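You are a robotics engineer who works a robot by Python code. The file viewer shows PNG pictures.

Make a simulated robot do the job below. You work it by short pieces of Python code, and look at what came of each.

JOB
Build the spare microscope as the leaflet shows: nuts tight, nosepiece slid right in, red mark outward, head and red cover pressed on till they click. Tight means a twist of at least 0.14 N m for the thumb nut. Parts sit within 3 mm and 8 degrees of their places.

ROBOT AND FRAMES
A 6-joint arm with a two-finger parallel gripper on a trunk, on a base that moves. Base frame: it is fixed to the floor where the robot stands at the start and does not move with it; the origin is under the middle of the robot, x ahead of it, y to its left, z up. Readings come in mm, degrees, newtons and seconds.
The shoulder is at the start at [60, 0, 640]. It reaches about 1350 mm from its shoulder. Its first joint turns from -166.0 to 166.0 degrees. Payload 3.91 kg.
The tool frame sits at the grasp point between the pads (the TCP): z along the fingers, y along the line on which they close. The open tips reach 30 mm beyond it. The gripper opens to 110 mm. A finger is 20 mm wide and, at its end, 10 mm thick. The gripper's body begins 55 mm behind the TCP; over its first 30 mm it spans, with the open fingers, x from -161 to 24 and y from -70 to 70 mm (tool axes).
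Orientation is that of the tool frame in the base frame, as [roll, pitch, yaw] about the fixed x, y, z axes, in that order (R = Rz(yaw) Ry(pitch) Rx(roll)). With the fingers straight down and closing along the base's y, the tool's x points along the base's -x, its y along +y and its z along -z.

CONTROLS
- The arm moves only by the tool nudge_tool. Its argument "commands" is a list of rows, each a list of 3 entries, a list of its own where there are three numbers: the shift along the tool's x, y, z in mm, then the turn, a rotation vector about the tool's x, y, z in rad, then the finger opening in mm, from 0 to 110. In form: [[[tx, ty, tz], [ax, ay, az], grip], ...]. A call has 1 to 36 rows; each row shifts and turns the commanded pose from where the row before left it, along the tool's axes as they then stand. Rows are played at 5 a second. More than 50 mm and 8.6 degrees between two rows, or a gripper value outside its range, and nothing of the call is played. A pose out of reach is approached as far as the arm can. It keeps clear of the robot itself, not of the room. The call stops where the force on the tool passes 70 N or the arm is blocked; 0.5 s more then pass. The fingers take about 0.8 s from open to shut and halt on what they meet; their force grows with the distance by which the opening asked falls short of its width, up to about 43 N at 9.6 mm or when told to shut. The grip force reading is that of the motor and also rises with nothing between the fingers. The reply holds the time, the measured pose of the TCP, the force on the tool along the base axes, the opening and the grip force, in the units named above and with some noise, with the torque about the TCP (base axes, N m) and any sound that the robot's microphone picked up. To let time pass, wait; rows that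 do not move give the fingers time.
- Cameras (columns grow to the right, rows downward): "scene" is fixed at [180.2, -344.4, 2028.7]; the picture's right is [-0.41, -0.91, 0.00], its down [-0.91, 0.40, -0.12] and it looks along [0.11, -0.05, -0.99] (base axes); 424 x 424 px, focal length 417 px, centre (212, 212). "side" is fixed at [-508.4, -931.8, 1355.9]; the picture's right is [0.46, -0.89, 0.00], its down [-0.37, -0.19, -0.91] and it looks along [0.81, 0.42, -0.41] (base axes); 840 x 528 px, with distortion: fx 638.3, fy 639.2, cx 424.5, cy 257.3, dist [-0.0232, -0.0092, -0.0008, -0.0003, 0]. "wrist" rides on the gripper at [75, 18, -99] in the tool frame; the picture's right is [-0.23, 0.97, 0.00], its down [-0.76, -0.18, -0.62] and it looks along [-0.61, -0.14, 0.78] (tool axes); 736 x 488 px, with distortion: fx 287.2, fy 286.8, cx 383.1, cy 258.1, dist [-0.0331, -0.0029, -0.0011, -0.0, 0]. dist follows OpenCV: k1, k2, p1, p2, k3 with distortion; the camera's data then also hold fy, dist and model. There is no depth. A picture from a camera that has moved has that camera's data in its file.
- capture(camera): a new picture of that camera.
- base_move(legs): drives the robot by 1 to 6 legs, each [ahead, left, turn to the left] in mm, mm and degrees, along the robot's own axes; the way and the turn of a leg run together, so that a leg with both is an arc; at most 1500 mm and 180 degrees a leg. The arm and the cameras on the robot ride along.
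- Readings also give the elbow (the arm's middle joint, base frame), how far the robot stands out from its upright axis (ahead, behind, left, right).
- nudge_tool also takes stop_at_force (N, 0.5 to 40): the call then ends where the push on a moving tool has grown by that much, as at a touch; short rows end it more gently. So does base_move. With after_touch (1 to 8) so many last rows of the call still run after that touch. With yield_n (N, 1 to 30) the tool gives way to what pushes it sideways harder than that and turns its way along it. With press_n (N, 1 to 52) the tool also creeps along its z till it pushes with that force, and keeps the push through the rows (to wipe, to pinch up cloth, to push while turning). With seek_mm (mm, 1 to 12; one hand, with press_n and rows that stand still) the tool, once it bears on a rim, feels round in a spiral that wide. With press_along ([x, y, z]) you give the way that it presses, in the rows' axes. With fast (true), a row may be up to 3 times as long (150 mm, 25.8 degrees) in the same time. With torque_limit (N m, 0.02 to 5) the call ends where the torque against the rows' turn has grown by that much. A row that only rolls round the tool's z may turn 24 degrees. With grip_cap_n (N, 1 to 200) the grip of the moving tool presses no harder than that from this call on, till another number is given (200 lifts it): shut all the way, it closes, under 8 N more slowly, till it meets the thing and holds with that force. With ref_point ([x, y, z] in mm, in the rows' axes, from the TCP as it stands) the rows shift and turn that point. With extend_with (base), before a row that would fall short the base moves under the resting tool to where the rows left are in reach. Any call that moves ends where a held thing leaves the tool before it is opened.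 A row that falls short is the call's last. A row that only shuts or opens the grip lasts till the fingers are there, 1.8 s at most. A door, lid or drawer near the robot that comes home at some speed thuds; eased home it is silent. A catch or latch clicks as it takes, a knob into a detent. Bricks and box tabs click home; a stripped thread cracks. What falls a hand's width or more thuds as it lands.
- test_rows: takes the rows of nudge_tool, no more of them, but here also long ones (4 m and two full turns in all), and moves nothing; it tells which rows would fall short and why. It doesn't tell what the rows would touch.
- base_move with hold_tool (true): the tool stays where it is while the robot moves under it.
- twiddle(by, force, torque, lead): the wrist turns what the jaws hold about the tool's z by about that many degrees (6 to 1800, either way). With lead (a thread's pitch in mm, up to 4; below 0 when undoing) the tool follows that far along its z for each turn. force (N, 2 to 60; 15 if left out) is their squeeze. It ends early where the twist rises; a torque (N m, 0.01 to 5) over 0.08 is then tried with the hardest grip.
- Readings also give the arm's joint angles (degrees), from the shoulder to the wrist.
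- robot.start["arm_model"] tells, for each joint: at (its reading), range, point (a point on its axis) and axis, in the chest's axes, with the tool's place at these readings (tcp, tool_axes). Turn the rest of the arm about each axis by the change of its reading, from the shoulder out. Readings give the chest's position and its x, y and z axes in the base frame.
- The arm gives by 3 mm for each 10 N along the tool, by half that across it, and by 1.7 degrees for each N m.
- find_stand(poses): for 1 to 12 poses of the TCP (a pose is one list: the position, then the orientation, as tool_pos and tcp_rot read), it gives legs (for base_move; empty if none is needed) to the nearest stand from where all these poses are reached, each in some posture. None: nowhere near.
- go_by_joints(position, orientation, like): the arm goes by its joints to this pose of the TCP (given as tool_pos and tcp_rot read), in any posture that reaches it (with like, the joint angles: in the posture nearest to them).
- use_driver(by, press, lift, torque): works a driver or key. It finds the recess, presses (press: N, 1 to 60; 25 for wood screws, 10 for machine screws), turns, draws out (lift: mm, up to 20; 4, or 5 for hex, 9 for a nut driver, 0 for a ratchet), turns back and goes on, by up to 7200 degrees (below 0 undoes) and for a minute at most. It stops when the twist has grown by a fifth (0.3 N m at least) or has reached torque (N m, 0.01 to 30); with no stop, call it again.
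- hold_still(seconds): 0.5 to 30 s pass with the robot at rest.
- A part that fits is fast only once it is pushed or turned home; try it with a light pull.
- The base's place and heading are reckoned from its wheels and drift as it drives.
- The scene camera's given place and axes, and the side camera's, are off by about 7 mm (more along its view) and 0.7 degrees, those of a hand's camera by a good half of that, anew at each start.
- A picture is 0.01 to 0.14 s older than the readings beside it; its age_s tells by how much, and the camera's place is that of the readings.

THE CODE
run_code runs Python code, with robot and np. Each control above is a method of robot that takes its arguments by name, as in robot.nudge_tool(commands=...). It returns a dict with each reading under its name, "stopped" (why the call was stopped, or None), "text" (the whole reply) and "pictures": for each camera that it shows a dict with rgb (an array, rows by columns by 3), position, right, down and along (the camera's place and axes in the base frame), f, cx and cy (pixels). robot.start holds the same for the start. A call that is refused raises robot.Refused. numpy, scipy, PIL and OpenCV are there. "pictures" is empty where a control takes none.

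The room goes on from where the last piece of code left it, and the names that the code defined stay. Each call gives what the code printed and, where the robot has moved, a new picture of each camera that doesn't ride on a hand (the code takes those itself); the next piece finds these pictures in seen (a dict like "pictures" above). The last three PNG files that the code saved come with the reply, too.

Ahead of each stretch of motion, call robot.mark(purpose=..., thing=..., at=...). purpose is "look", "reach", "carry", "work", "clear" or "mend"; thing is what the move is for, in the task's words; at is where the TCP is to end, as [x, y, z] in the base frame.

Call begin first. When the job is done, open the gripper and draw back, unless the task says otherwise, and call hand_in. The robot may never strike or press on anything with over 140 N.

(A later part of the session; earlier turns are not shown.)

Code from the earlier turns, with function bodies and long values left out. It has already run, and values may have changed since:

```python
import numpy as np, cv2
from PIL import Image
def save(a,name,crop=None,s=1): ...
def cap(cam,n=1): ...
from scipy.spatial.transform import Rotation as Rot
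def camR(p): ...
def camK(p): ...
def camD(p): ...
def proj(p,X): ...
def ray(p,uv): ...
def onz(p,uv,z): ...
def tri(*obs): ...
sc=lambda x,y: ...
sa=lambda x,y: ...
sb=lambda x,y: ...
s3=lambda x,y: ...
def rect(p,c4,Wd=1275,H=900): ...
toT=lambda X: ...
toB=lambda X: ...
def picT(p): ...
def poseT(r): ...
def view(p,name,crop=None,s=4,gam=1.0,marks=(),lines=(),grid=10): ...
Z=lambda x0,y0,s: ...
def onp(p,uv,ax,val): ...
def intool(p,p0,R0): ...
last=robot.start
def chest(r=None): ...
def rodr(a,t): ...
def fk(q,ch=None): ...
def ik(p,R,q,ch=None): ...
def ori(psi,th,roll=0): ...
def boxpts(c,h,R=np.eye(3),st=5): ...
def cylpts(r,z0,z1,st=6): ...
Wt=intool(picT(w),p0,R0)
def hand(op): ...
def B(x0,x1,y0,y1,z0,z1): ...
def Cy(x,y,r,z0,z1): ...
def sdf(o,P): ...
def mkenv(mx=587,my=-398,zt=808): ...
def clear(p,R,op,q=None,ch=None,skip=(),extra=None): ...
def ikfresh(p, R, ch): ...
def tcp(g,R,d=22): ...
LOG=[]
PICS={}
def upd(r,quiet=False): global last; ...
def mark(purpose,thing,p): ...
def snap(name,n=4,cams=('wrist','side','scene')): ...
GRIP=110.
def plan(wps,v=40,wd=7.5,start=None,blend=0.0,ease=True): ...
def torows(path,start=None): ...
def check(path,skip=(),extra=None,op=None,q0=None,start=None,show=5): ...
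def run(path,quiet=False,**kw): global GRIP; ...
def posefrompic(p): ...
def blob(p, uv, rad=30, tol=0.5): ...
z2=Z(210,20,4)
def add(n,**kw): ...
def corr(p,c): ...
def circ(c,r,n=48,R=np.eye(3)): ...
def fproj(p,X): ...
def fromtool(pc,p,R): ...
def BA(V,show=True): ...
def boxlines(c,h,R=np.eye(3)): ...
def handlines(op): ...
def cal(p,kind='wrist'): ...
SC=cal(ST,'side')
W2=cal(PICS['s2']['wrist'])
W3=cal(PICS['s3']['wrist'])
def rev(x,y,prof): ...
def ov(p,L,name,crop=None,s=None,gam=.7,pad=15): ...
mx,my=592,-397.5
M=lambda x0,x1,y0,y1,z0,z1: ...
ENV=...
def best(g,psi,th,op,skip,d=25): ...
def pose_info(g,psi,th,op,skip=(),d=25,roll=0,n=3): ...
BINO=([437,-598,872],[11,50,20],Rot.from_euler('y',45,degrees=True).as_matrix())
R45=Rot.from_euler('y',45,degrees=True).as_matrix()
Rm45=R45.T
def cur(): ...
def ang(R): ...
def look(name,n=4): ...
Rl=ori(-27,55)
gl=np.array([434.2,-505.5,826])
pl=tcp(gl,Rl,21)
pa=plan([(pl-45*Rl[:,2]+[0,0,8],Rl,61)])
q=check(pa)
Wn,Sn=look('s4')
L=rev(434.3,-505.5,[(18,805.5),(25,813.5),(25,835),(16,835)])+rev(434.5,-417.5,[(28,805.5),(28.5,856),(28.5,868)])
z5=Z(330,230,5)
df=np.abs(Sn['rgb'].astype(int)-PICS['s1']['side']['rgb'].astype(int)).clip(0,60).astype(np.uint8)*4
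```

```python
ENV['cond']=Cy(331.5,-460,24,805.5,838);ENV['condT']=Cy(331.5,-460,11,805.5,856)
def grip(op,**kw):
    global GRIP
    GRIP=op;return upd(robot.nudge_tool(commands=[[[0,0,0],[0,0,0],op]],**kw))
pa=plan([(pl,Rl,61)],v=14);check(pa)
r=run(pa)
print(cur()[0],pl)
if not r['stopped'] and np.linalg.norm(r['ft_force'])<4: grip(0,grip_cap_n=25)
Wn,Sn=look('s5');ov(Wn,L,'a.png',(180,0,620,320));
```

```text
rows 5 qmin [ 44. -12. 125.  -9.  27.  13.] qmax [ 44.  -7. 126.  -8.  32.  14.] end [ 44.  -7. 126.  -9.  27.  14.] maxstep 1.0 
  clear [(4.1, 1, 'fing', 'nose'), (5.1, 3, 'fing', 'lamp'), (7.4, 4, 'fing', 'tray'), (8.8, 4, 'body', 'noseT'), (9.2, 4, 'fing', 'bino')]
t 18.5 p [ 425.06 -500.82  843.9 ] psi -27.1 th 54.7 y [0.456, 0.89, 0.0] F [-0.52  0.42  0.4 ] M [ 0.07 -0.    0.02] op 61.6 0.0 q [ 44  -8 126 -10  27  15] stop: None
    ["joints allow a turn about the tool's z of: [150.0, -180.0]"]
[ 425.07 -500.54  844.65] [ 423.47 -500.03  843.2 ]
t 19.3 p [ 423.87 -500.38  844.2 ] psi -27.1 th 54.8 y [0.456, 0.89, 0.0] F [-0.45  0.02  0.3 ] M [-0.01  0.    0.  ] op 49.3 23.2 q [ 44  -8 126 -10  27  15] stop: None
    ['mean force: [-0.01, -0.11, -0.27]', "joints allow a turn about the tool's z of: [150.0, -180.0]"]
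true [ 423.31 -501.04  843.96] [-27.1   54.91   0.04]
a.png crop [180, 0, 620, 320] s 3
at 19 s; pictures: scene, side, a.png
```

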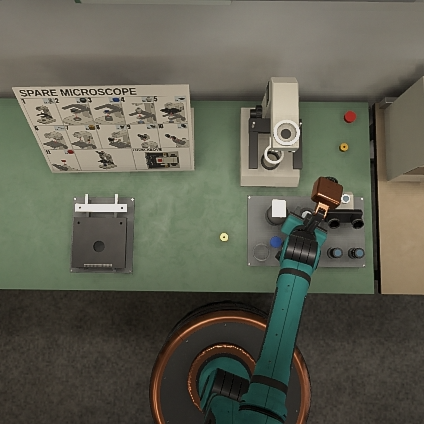

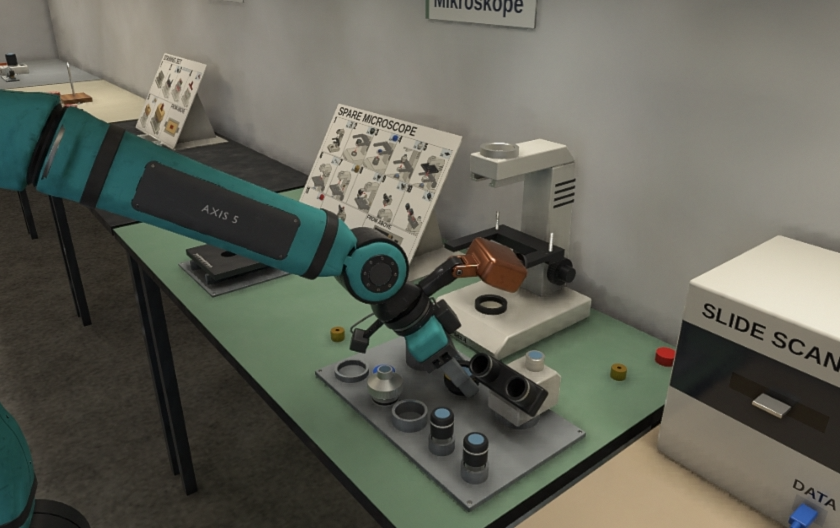

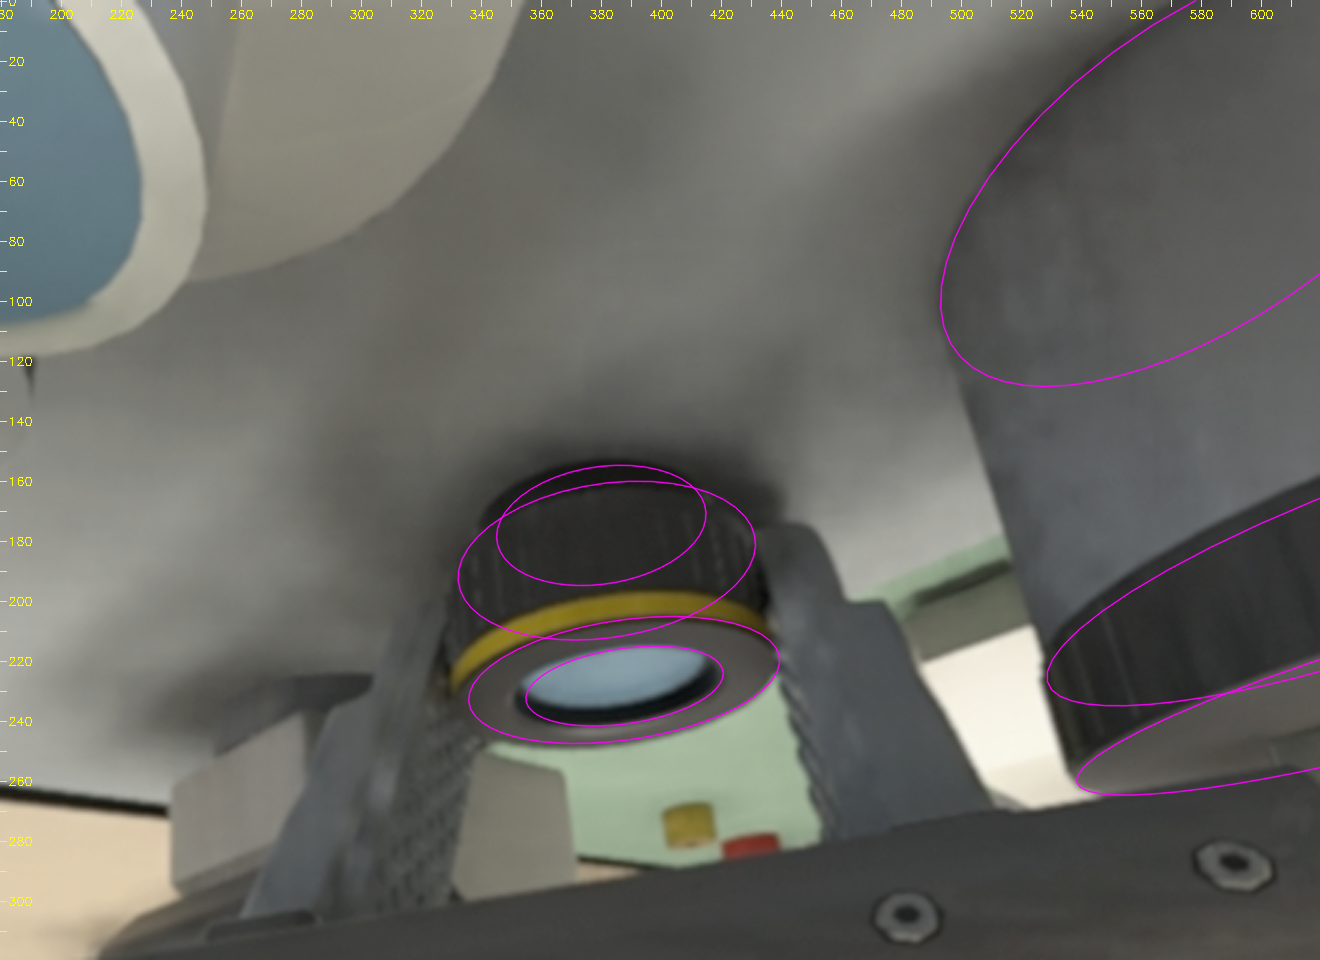

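```python
def revpts(prof,st=4):
    P=[]
    for (r0,z0),(r1,z1) in zip(prof[:-1],prof[1:]):
        for t in np.linspace(0,1,int(np.hypot(r1-r0,z1-z0)/st)+2): P.append(circ([0,0,z0+(z1-z0)*t],r0+(r1-r0)*t,24))
    return np.vstack(P)
def hold(P,org,Ro=np.eye(3)):
    global HELD,HO,HR
    p,R=cur();HO=R.T@(np.array(org)-p);HR=R.T@Ro;HELD=P@HR.T+HO;print('held origin in tool',HO)
def at(org,R): return np.array(org,float)-R@HO
LAMP=revpts([(0,0),(19,0),(19,8),(26,8),(26,30),(0,30)])
hold(LAMP,[434,-506.3,805.5]);del ENV['lamp']
Rg=ori(-32,55);RG0=np.array([306,-128,800.])
pa=plan([(at([414,-496,855],Rl),Rl,0,20),(at([385,-470,895],Rl),Rl,0,30),(at([325,-250,880],Rg),Rg,0,45),(at(RG0+[0,0,35],Rg),Rg,0,45),(at(RG0+[0,0,6],Rg),Rg,0,20)],blend=.5)
check(pa,extra=HELD,op=51)
```

```text
held origin in tool [12.36  0.16 38.31]
rows 16 qmin [-11. -22. 124. -40.  27.  13.] qmax [ 44.  -8. 133.  -8.  57.  89.] end [-11. -16. 133. -40.  55.  89.] maxstep 10.0 
  clear [(4.3, 0, 'held', 'tray'), (6.0, 15, 'held', 'table'), (8.8, 1, 'fing', 'bino'), (11.0, 0, 'fing', 'nose'), (12.4, 0, 'fing', 'tray')]
at 19 s; pictures: none, as the robot has not moved
```

```python
def line(dv,step=2,**kw):
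    p,R=cur();n=int(np.ceil(np.linalg.norm(dv)/step));return upd(robot.nudge_tool(commands=[[(R.T@np.array(dv,float)/n).tolist(),[0,0,0],GRIP]]*n,**kw))
mark('carry','lamp lens',at(RG0,Rg));r=run(pa)
p,R=cur();print(p+R@HO)
r=line([0,0,-10],1.5,stop_at_force=3)
Wn,Sn=look('s6');p,R=cur();o=p+R@HO;print(o)
L=rev(o[0],o[1],[(19,o[2]),(26,o[2]+8),(26,o[2]+29.5),(16.5,o[2]+29.5)])
ov(Wn,L,'a.png',(180,0,736,320));ov(Sn,L,'b.png',pad=50);
```

```text
t 22.9 p [ 294.62 -122.01  844.5 ] psi -32.3 th 54.9 y [0.532, 0.847, -0.003] F [ 0.51  0.56 -1.4 ] M [0.02 0.01 0.03] op 49.3 22.4 q [-11 -16 133 -40  55  89] stop: None
    ["joints allow a turn about the tool's z of: [80.0, -260.0]"]
[ 305.54 -128.18  806.55]
t 25.0 p [ 297.11 -122.63  835.2 ] psi -32.3 th 54.9 y [0.532, 0.847, -0.003] F [0.15 0.4  0.5 ] M [0.04 0.01 0.02] op 49.3 23.3 q [-11 -15 134 -41  54  90] stop: stopped in row 7: the force on the tool changed by as much as was asked; the commanded pose now lies on the row's line, as far along as the tool got
    ["joints allow a turn about the tool's z of: [80.0, -260.0]", "stopped in row 7: the force on the tool changed by as much as was asked; the commanded pose now lies on the row's line, as far along as the tool got"]
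true [ 296.02 -125.07  837.07] [-32.03  54.83  -0.1 ]
[ 306.22 -131.33  798.63]
a.png crop [180, 0, 736, 320] s 2
b.png crop [197, 243, 329, 371] s 7
at 25 s; pictures: scene, side, a.png, b.png
```

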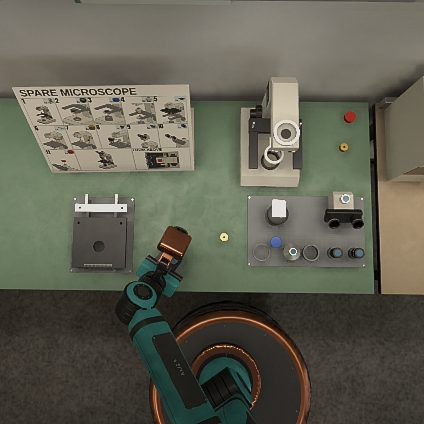

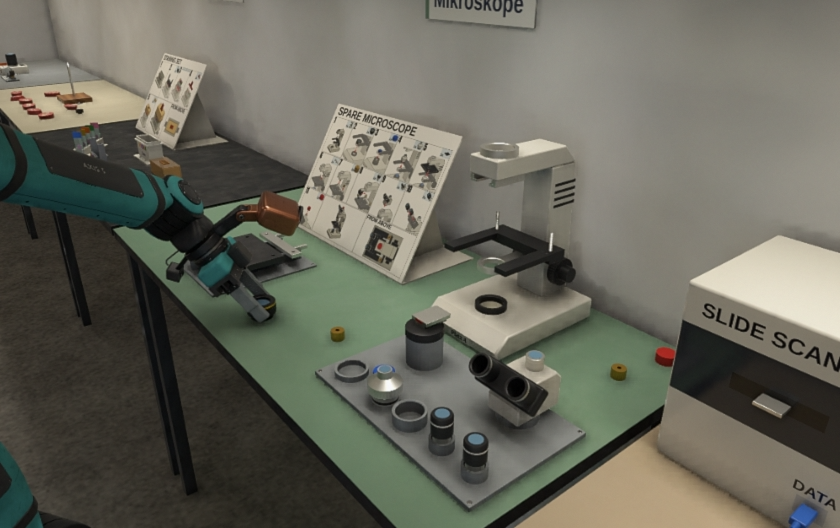

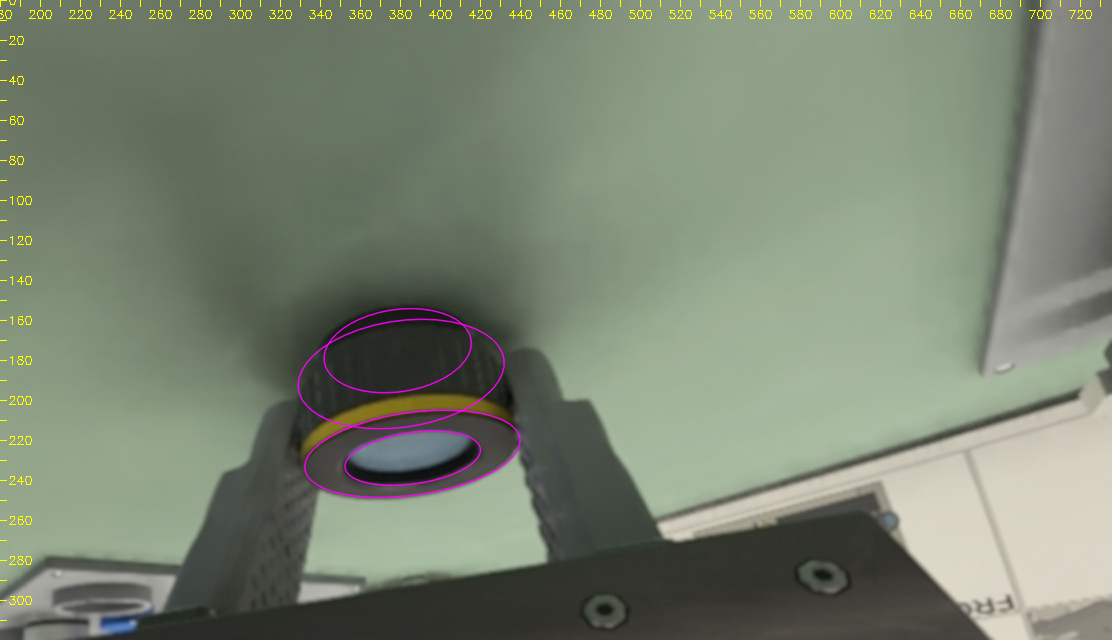

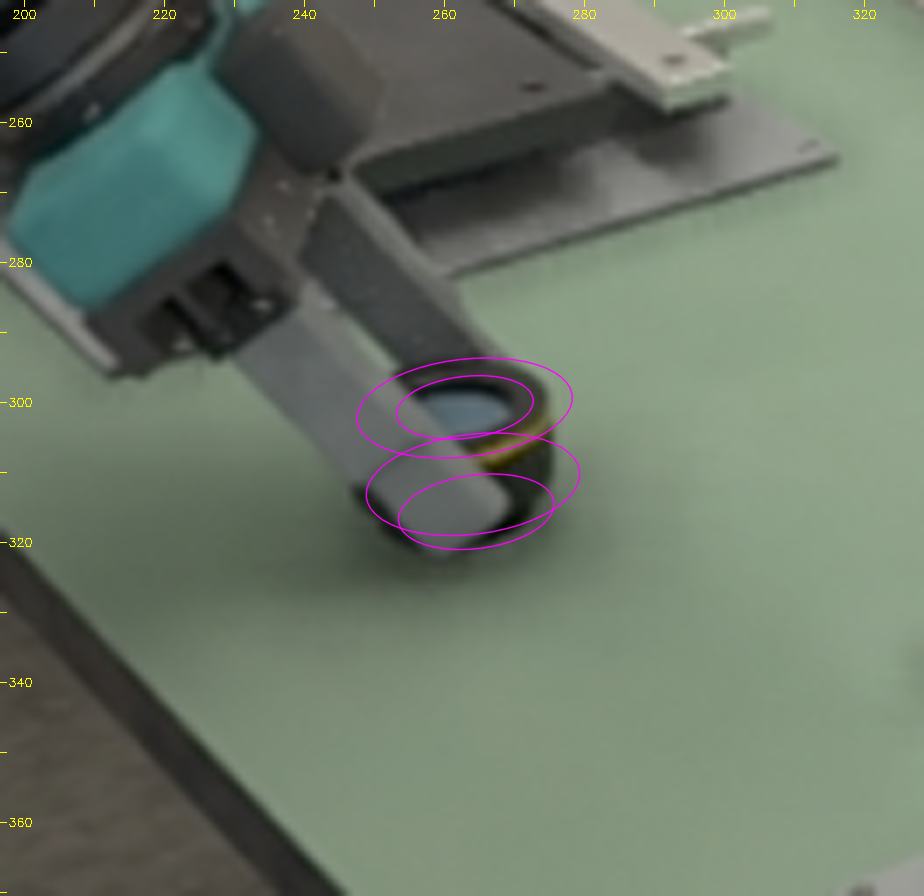

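```python
for r in LOG:
    p,R=poseT(r);f=fk(r['joint angles'],chest(r));print(r['t'],p,p-f[0],np.degrees(Rot.from_matrix(R@f[1].T).as_rotvec()),r['chest position'],r['chest axes'][2],r['robot x, y, heading'])
for k in PICS:
    p,R=posefrompic(PICS[k]['wrist']);print(k,p-PICS[k]['pose'][0],np.degrees(Rot.from_matrix(R@PICS[k]['pose'][1].T).as_rotvec()))
```

```text
7.8 [  50.61 -593.34 1203.1 ] [ 0.83 -3.14 -1.49] [ 0.18  0.12 -0.04] [-232.9, -209.5, 639.7] [0.001, -0.0002, 1.0] [-293.1, -209.8, -0.2]
10.4 [ 212.62 -520.82 1074.9 ] [ 1.13 -2.85 -2.06] [ 0.14  0.14 -0.02] [-232.8, -209.3, 639.7] [0.001, -0.0001, 1.0] [-293.0, -209.7, -0.2]
11.9 [ 327.43 -504.11  966.8 ] [ 1.85 -1.78 -1.24] [ 0.13  0.03 -0.01] [-232.7, -209.5, 639.7] [0.0012, -0.0003, 1.0] [-293.0, -209.7, -0.2]
12.4 [ 327.7  -503.98  966.7 ] [ 1.6  -2.58 -1.48] [0.05 0.08 0.02] [-232.7, -209.5, 639.7] [0.0012, -0.0003, 1.0] [-293.0, -209.7, -0.2]
12.9 [ 327.7  -503.98  966.8 ] [ 1.6  -2.58 -1.38] [0.05 0.08 0.02] [-232.7, -209.5, 639.7] [0.0012, -0.0003, 1.0] [-293.0, -209.7, -0.2]
13.4 [ 327.7  -503.98  966.8 ] [ 1.6  -2.58 -1.38] [0.05 0.08 0.02] [-232.7, -209.5, 639.7] [0.0012, -0.0003, 1.0] [-293.0, -209.7, -0.2]
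13.9 [ 327.7  -503.98  966.8 ] [ 1.6  -2.58 -1.38] [0.05 0.08 0.02] [-232.7, -209.5, 639.7] [0.0012, -0.0003, 1.0] [-293.0, -209.7, -0.2]
14.5 [ 327.7  -503.98  966.8 ] [ 1.6  -2.58 -1.38] [0.05 0.08 0.02] [-232.7, -209.5, 639.7] [0.0012, -0.0003, 1.0] [-293.0, -209.7, -0.2]
15.0 [ 327.7  -503.98  966.8 ] [ 1.6  -2.58 -1.38] [0.05 0.08 0.02] [-232.7, -209.5, 639.7] [0.0012, -0.0003, 1.0] [-293.0, -209.7, -0.2]
17.0 [ 398.84 -485.96  887.5 ] [ 0.73 -0.88 -1.73] [ 0.24  0.06 -0.03] [-232.2, -211.3, 639.6] [0.0017, -0.0008, 1.0] [-293.0, -209.7, -0.2]
18.5 [ 425.06 -500.82  843.9 ] [ 1.26 -0.9  -2.07] [0.14 0.06 0.11] [-232.1, -211.5, 639.6] [0.002, -0.001, 1.0] [-293.0, -209.7, -0.2]
19.3 [ 423.87 -500.38  844.2 ] [ 0.67 -0.79 -1.39] [ 0.1  -0.03  0.11] [-232.1, -211.4, 639.6] [0.0019, -0.001, 1.0] [-293.0, -209.7, -0.2]
22.9 [ 294.62 -122.01  844.5 ] [-0.42 -1.78 -1.  ] [ 0.13  0.15 -0.1 ] [-232.3, -210.8, 639.6] [0.0017, 0.0001, 1.0] [-293.0, -209.7, -0.2]
25.0 [ 297.11 -122.63  835.2 ] [ 1.44 -1.09 -1.43] [ 0.11  0.16 -0.  ] [-232.3, -210.8, 639.6] [0.0016, 0.0001, 1.0] [-293.0, -209.7, -0.2]
start [0. 0. 0.] [ 0.  0. -0.]
s1 [ 1.04 -0.92  1.37] [-0.13 -0.03  0.06]
s2 [ 2.28 -0.89  0.98] [ 0.07 -0.05  0.05]
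s3 [ 1.12 -0.64 -0.49] [-0.01  0.05  0.16]
s4 [0.09 0.12 0.2 ] [-0.05 -0.    0.1 ]
s5 [-0.56 -0.67 -0.24] [0.09 0.08 0.  ]
s6 [-1.08 -2.43  1.87] [ 0.02 -0.09  0.09]
at 25 s; pictures: none, as the robot has not moved
```

```python
def cur(): return poseT(last)
p,R=cur();o=p+R@HO;print(o)
def arc(g0,g1,a0,a1,d0,d1,op,n=None):
    n=n or int(np.ceil(max(np.abs(np.subtract(a1,a0)))/7));W=[]
    for t in np.linspace(0,1,n+1)[1:]:
        R=ori(*(np.array(a0)*(1-t)+np.array(a1)*t));W.append((tcp(np.array(g0)*(1-t)+np.array(g1)*t,R,d0*(1-t)+d1*t),R,op))
    return W
GRIP=62
pa=plan(arc(p+21*R[:,2],o+[0,0,22],ang(R)[:2],(-33,18),21,24,62));check(pa)
mark('reach','lamp lens',pa[-1][0])
r=run([(p,R,62)]+pa)
def look(name,n=4):
    d=snap(name,n);d['wrist'].update({k:v for k,v in fromtool(Wt,*d['pose']).items() if k in('position','right','down','along')})
    return cal(d['wrist']),cal(d['side'],'side')
Wn,Sn=look('s7');print(cur()[0],pa[-1][0],ang(cur()[1]))
L=rev(o[0],o[1],[(19,o[2]),(26,o[2]+8),(26,o[2]+29.5),(16.5,o[2]+29.5)])
ov(Wn,L,'a.png',(0,0,736,320),2);ov(Sn,L,'b.png',pad=50);
```

```text
[ 307.23 -128.92  796.75]
rows 6 qmin [-23. -15. 134. -83.  54.  90.] qmax [-11. -10. 143. -41.  71. 131.] end [-23. -10. 143. -83.  71. 131.] maxstep 10.0 
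  clear [(4.9, 0, 'fing', 'table'), (8.9, 5, 'cam', 'table'), (21.3, 5, 'body', 'table'), (30.9, 5, 'flange', 'table'), (40.8, 5, 'cambr', 'table')]
t 27.3 p [ 288.46 -114.27  827.4 ] psi -33.0 th 17.7 y [0.545, 0.839, 0.001] F [-1.73  0.42  0.2 ] M [ 0.01 -0.04  0.01] op 62.5 0.1 q [-24 -10 143 -82  72 131] stop: None
    ["joints allow a turn about the tool's z of: [40.0, -300.0]"]
[ 288.46 -114.27  827.4 ] [ 288.09 -116.49  826.16] [-33.01  17.7    0.06]
a.png crop [0, 0, 736, 320] s 2
b.png crop [197, 243, 329, 371] s 7
at 27 s; pictures: scene, side, a.png, b.png
```

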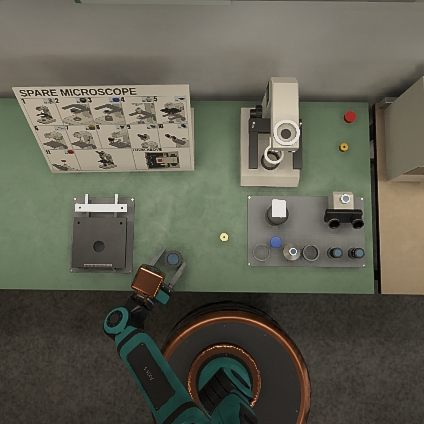

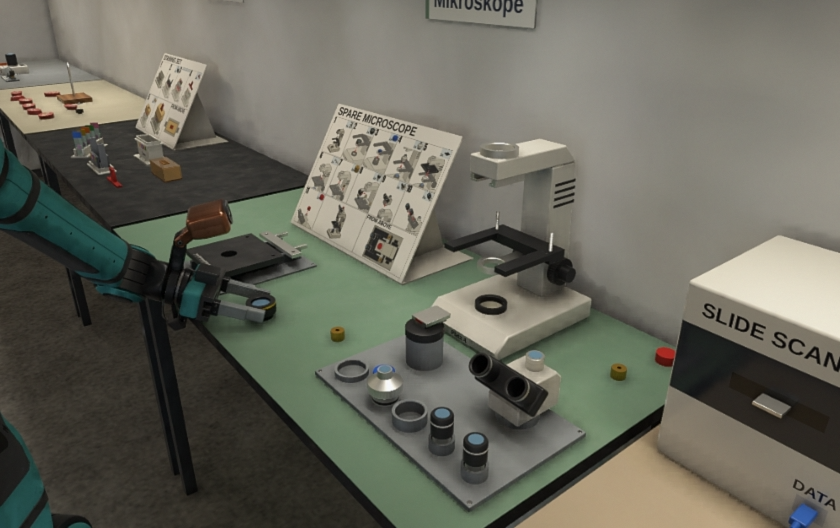

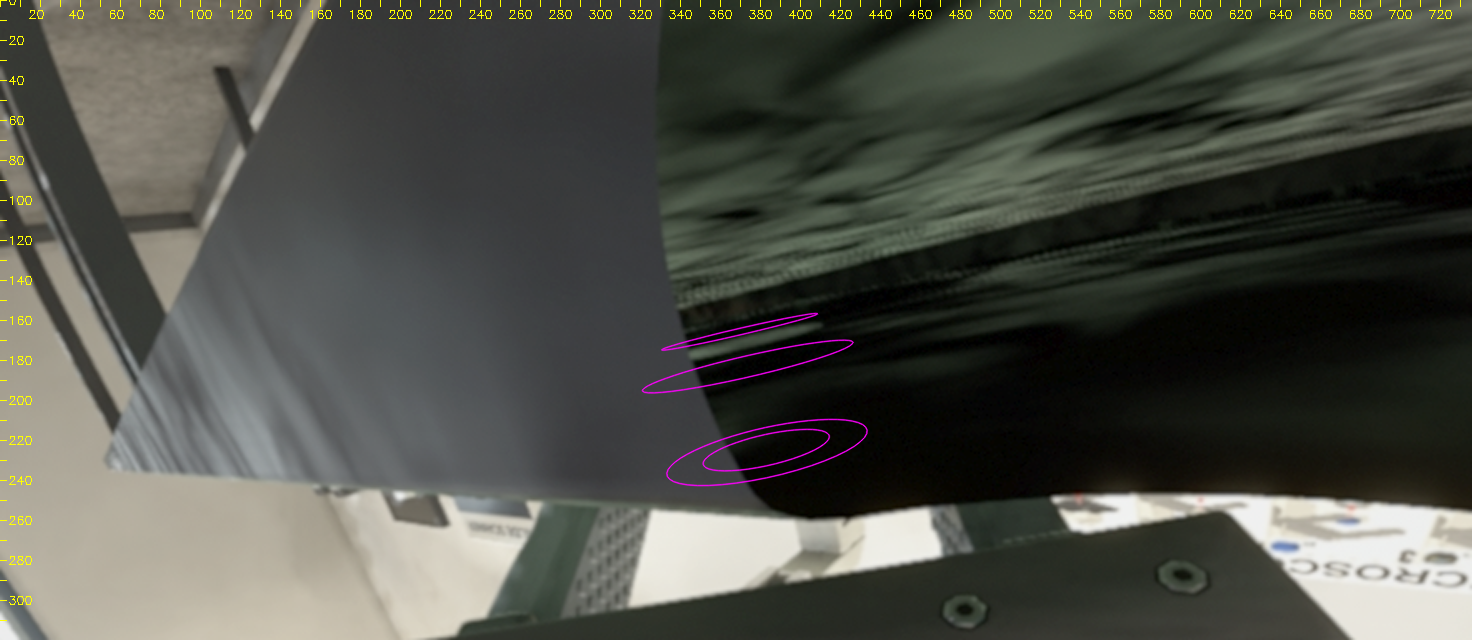

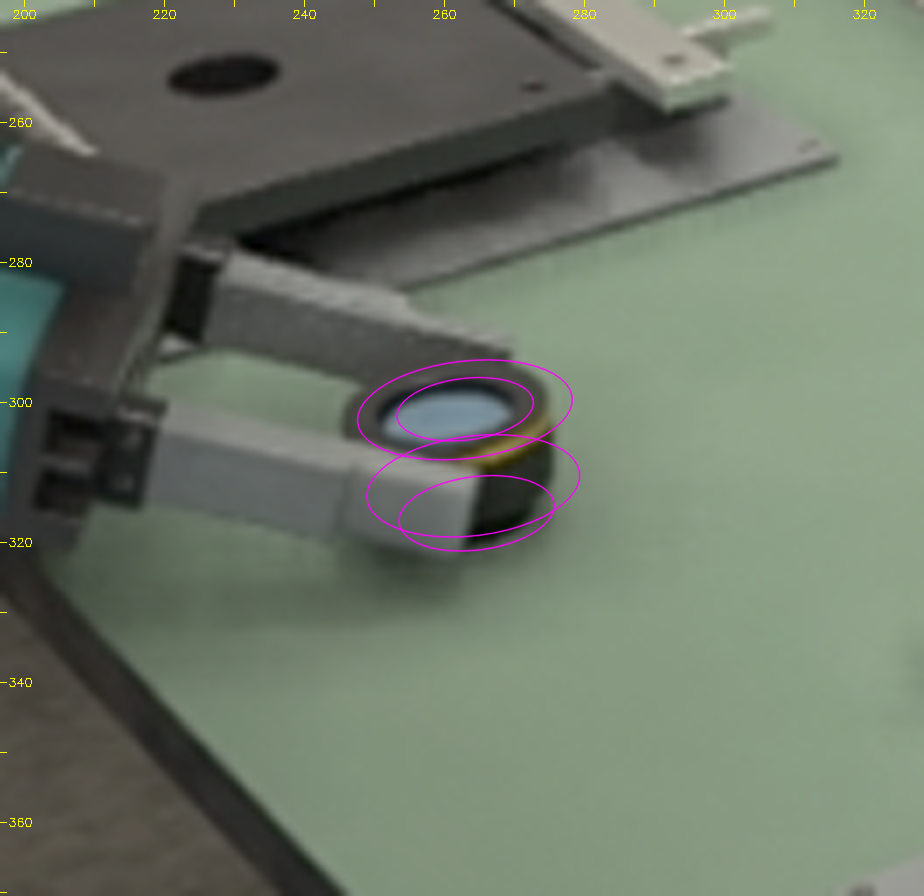

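```python
grip(0)
p,R=cur();oo=o-R[:,1]*((o-p)@R[:,1]);hold(LAMP,oo)
def Rfor(psi,Ro=np.eye(3)):
    # tool orientation with heading psi that keeps the held part upright
    R=Ro@HR.T;return Rot.from_euler('z',psi-ang(R)[0],degrees=True).as_matrix()@R
Rp=Rfor(-35);u35=np.array([np.cos(np.radians(35)),-np.sin(np.radians(35)),0]);AXS=np.array([mx,my,0])
pa=plan([(at(oo+[-2,0,62],R),R,0,22),(at([440,-285,880],Rp),Rp,0,42),(at(AXS-62*u35+[0,0,853],Rp),Rp,0,30)],blend=.5)
q=check(pa,extra=HELD,op=51)
check(plan([(at(AXS+[0,0,850.5],Rp),Rp,0,10)],start=pa[-1][:2]),extra=HELD,op=51,q0=q,start=pa[-1][:2],show=8);
```

```text
t 28.7 p [ 289.02 -115.99  827.1 ] psi -33.2 th 17.8 y [0.547, 0.837, -0.001] F [-0.45  0.02  0.1 ] M [ 0.05 -0.01  0.02] op 49.0 22.2 q [-24 -10 143 -82  72 131] stop: None
    ['mean force: [0.05, 0.0, 0.04]', "joints allow a turn about the tool's z of: [40.0, -300.0]"]
held origin in tool [22.08  0.   30.53]
rows 14 qmin [ -24.  -15.  129. -107.   40.  118.] qmax [ 19.  -2. 143. -80.  73. 131.] end [  19.   -2.  129. -107.   40.  126.] maxstep 6.0 
  clear [(1.9, 0, 'held', 'table'), (7.7, 0, 'cam', 'table'), (13.5, 0, 'fing', 'table'), (13.5, 13, 'held', 'base'), (16.8, 13, 'held', 'lring')]
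rows 8 qmin [  19.   -2.  124. -110.   37.  126.] qmax [  23.    2.  129. -107.   40.  128.] end [  23.    2.  124. -110.   37.  128.] maxstep 1.0 
  clear [(3.0, 7, 'held', 'lring'), (4.4, 7, 'coplens', 'rails'), (8.2, 7, 'body', 'noseT'), (8.3, 7, 'body', 'forkL'), (11.0, 7, 'held', 'base'), (13.2, 7, 'copper', 'rails'), (14.6, 7, 'fing', 'lring'), (16.3, 7, 'coplens', 'over')]
at 29 s; pictures: scene, side
```

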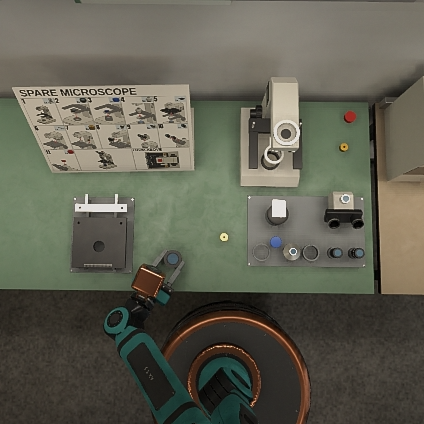

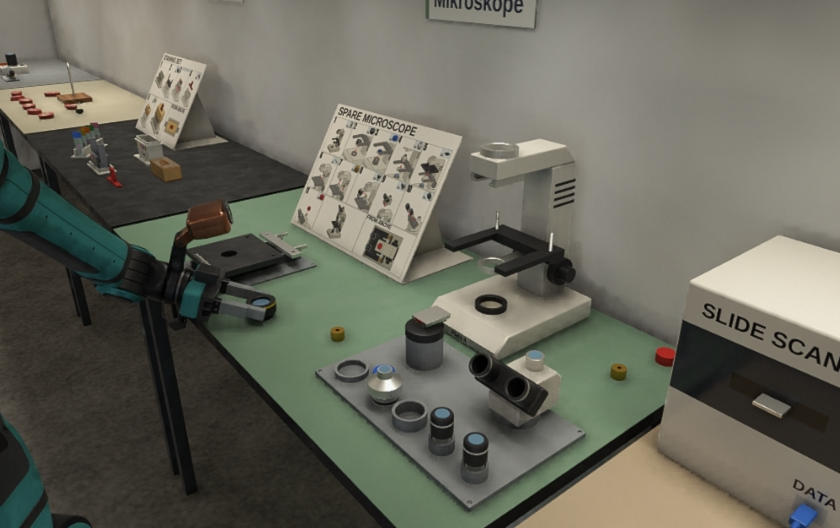

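```python
mark('carry','lamp lens',at(AXS+[0,0,839.5],Rp))
r=run(pa[:9]);W8,S8=look('s8')
view(W8,'a.png',(0,0,736,330),2,.8,grid=20)
r=run(plan([(pa[10][0],Rp,0,40),(pa[-1][0],Rp,0,30)],blend=.5));W9,S9=look('s9')
p,R=cur();print(p+R@HO)
def heldlines(prof):
    p,R=cur();return [(circ([0,0,z],r)@HR.T+HO)@R.T+p for r,z in prof]
LP=[(19,0),(26,8),(26,29.5)]
L=heldlines(LP)+rev(mx,my,[(26,839.5),(26,847.5),(20,847.5),(25,910),(25,918)])
ov(W9,L,'b.png',(230,100,560,310),4);ov(S9,L,'c.png',(370,140,560,350),5);
```

```text
t 31.9 p [ 421.81 -274.49  909.9 ] psi -34.4 th 17.9 y [0.565, 0.825, 0.003] F [-0.24 -0.44 -0.6 ] M [ 0.04  0.04 -0.01] op 49.0 22.5 q [  7 -12 135 -94  49 118] stop: None
    ["joints allow a turn about the tool's z of: [50.0, -290.0]"]
t 33.3 p [ 524.88 -351.15  881.1 ] psi -35.2 th 17.8 y [0.576, 0.817, -0.003] F [0.02 0.45 0.3 ] M [-0.03  0.02  0.  ] op 49.0 22.9 q [  19   -2  129 -106   41  126] stop: None
    ["joints allow a turn about the tool's z of: [40.0, -290.0]"]
[ 543.07 -364.09  850.74]
b.png crop [230, 100, 560, 310] s 4
c.png crop [370, 140, 560, 350] s 5
at 33 s; pictures: scene, side, a.png, b.png, c.png
```

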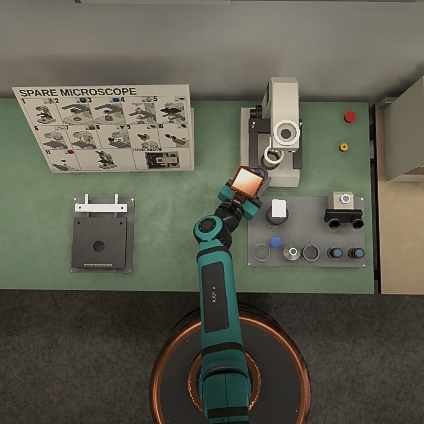

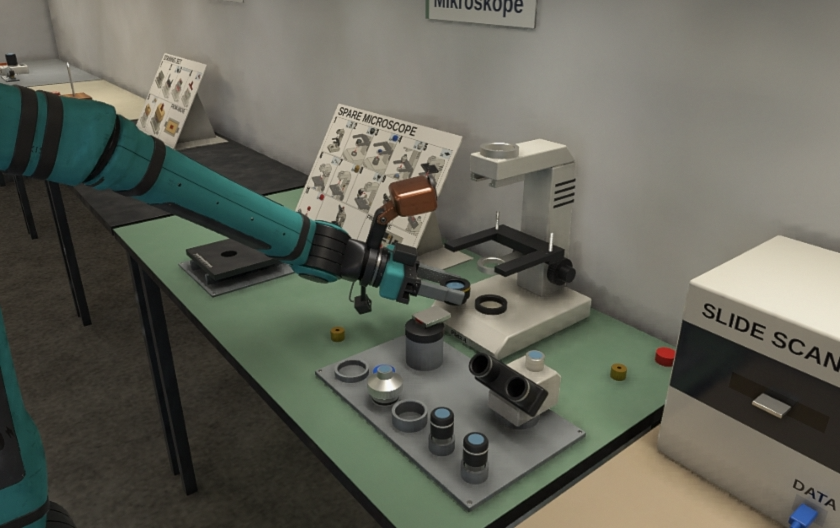

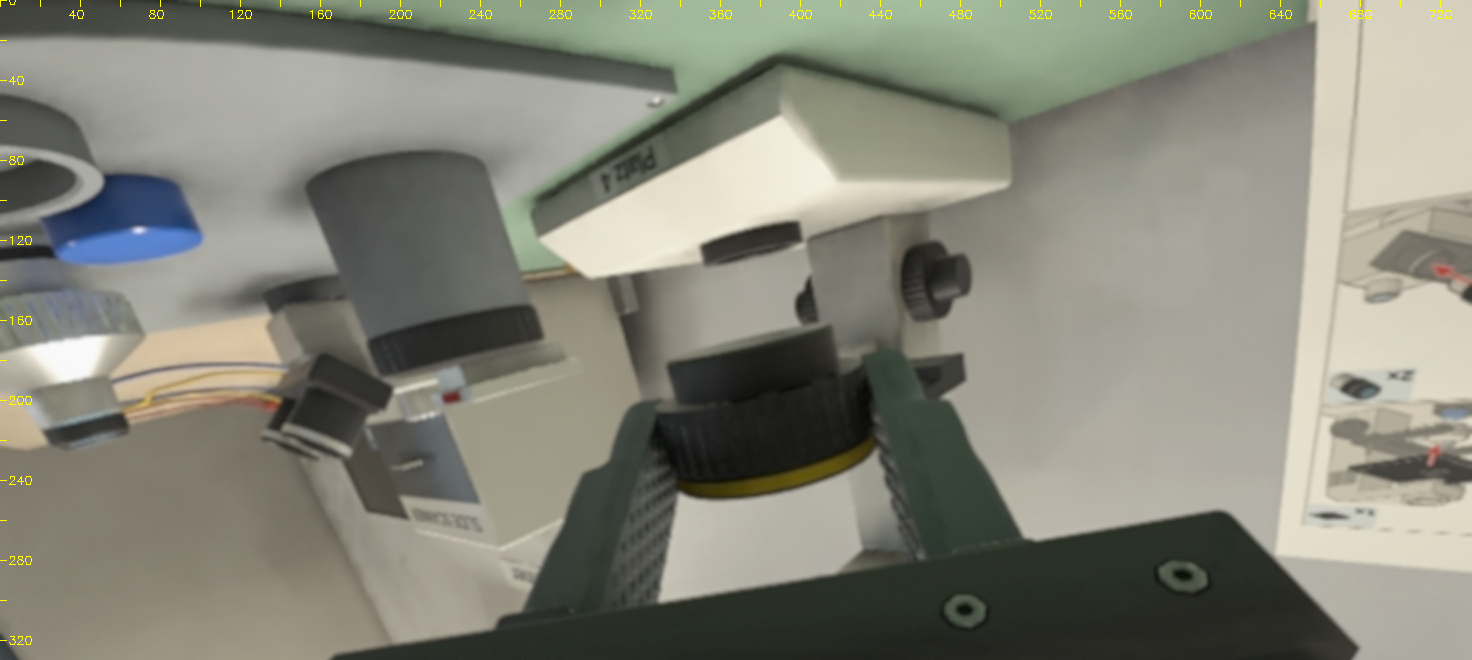

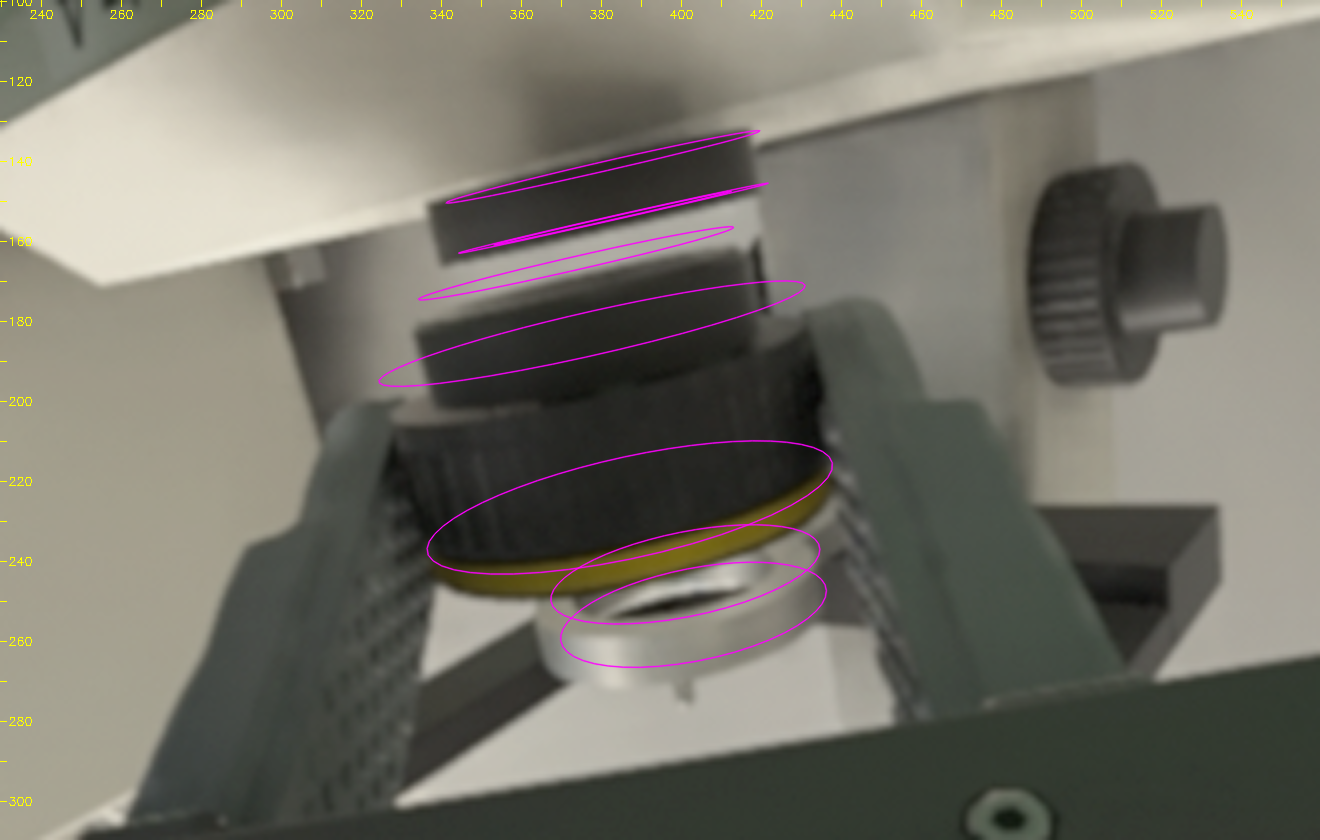

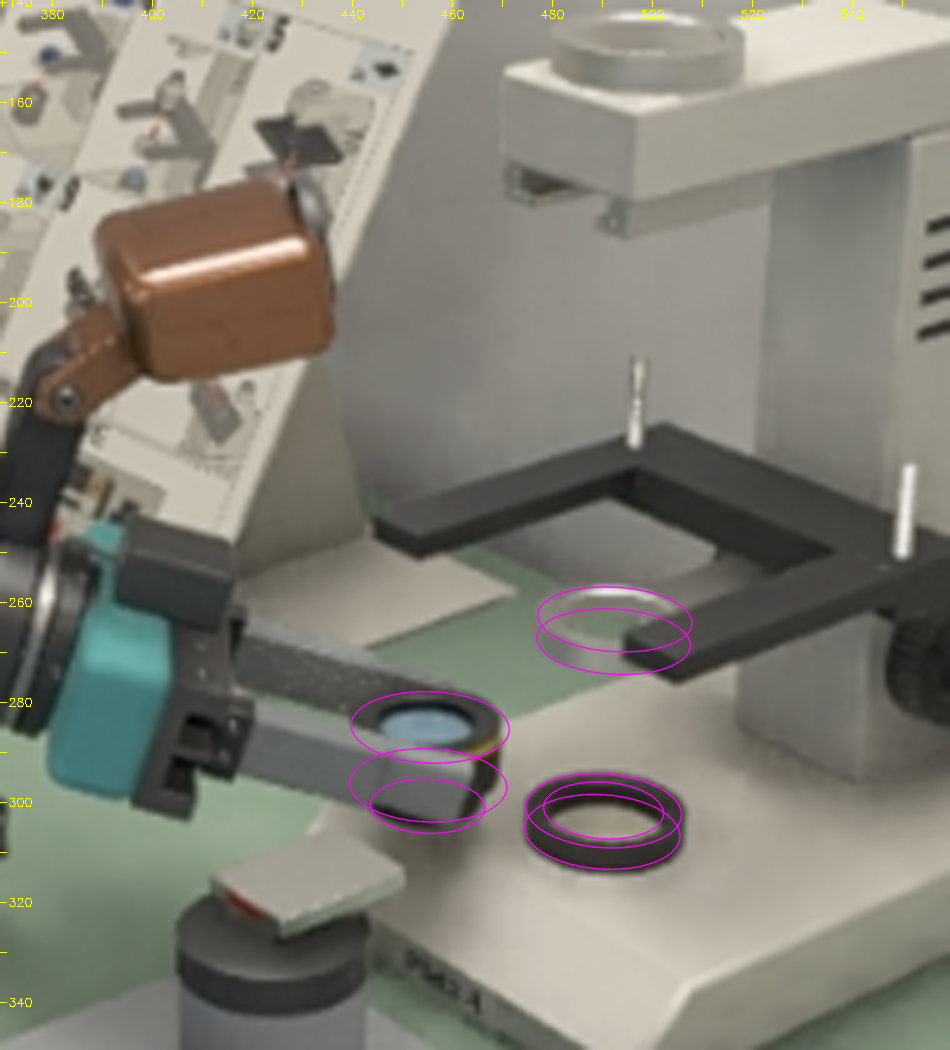

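```python
cs=[(PICS['s2'],Z(140,20,4)(776,364)),(PICS['s3'],Z(220,140,5)(833,320)),(PICS['s4'],Z(330,230,5)(539,63)),(PICS['s9'],Z(370,140,5)(67,400))]
scr,e=tri(*[(intool(SC,*d['pose']),u) for d,u in cs]);print(scr,e)
def tiles(items,name,h=12,s=10,cols=6,gam=.7):
    T=[]
    for p,uv,lab in items:
        Mx=np.float32([[s,0,h*s-uv[0]*s],[0,s,h*s-uv[1]*s]]);a=cv2.warpAffine((255*(p['rgb']/255.)**gam).astype(np.uint8),Mx,(2*h*s,2*h*s),flags=cv2.INTER_CUBIC)
        cv2.circle(a,(h*s,h*s),2,(255,0,255),-1);cv2.putText(a,lab,(3,14),0,.5,(255,255,0),1);a[0]=0;a[:,0]=0;T.append(a)
    while len(T)%cols:T.append(T[0]*0)
    Image.fromarray(np.vstack([np.hstack(T[i:i+cols]) for i in range(0,len(T),cols)])).save(name)
    def back(x,y):
        i=int(y//(2*h*s))*cols+int(x//(2*h*s));return items[i][2],np.array(items[i][1])+(np.array([x%(2*h*s),y%(2*h*s)])-h*s)/s
    return back
it=[(PICS[k]['side'],fproj(SC,PICS[k]['pose'][0]+PICS[k]['pose'][1]@scr)[0],'screw '+k) for k in ['s2','s3','s4','s5','s6','s7','s8','s9']]
it+=[(PICS[k]['side'],fproj(SC,PICS[k]['pose'][0]+PICS[k]['pose'][1]@[23,-56,-60])[0],'corner '+k) for k in ['s1','s2','s3','s4','s5','s6','s7','s8','s9']]
bk=tiles(it,'a.png')
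view(PICS['s9']['wrist'],'b.png',(0,0,736,330),2,.8,grid=20)
view(PICS['s5']['wrist'],'c.png',(0,0,736,330),2,.8,grid=20);
```

```text
[ -86.88  -15.78 -127.91] [1.4968386304046672, 0.2343641143000839, 0.21474437869562052, 1.1222769677571924]
at 33 s; pictures: a.png, b.png, c.png
```

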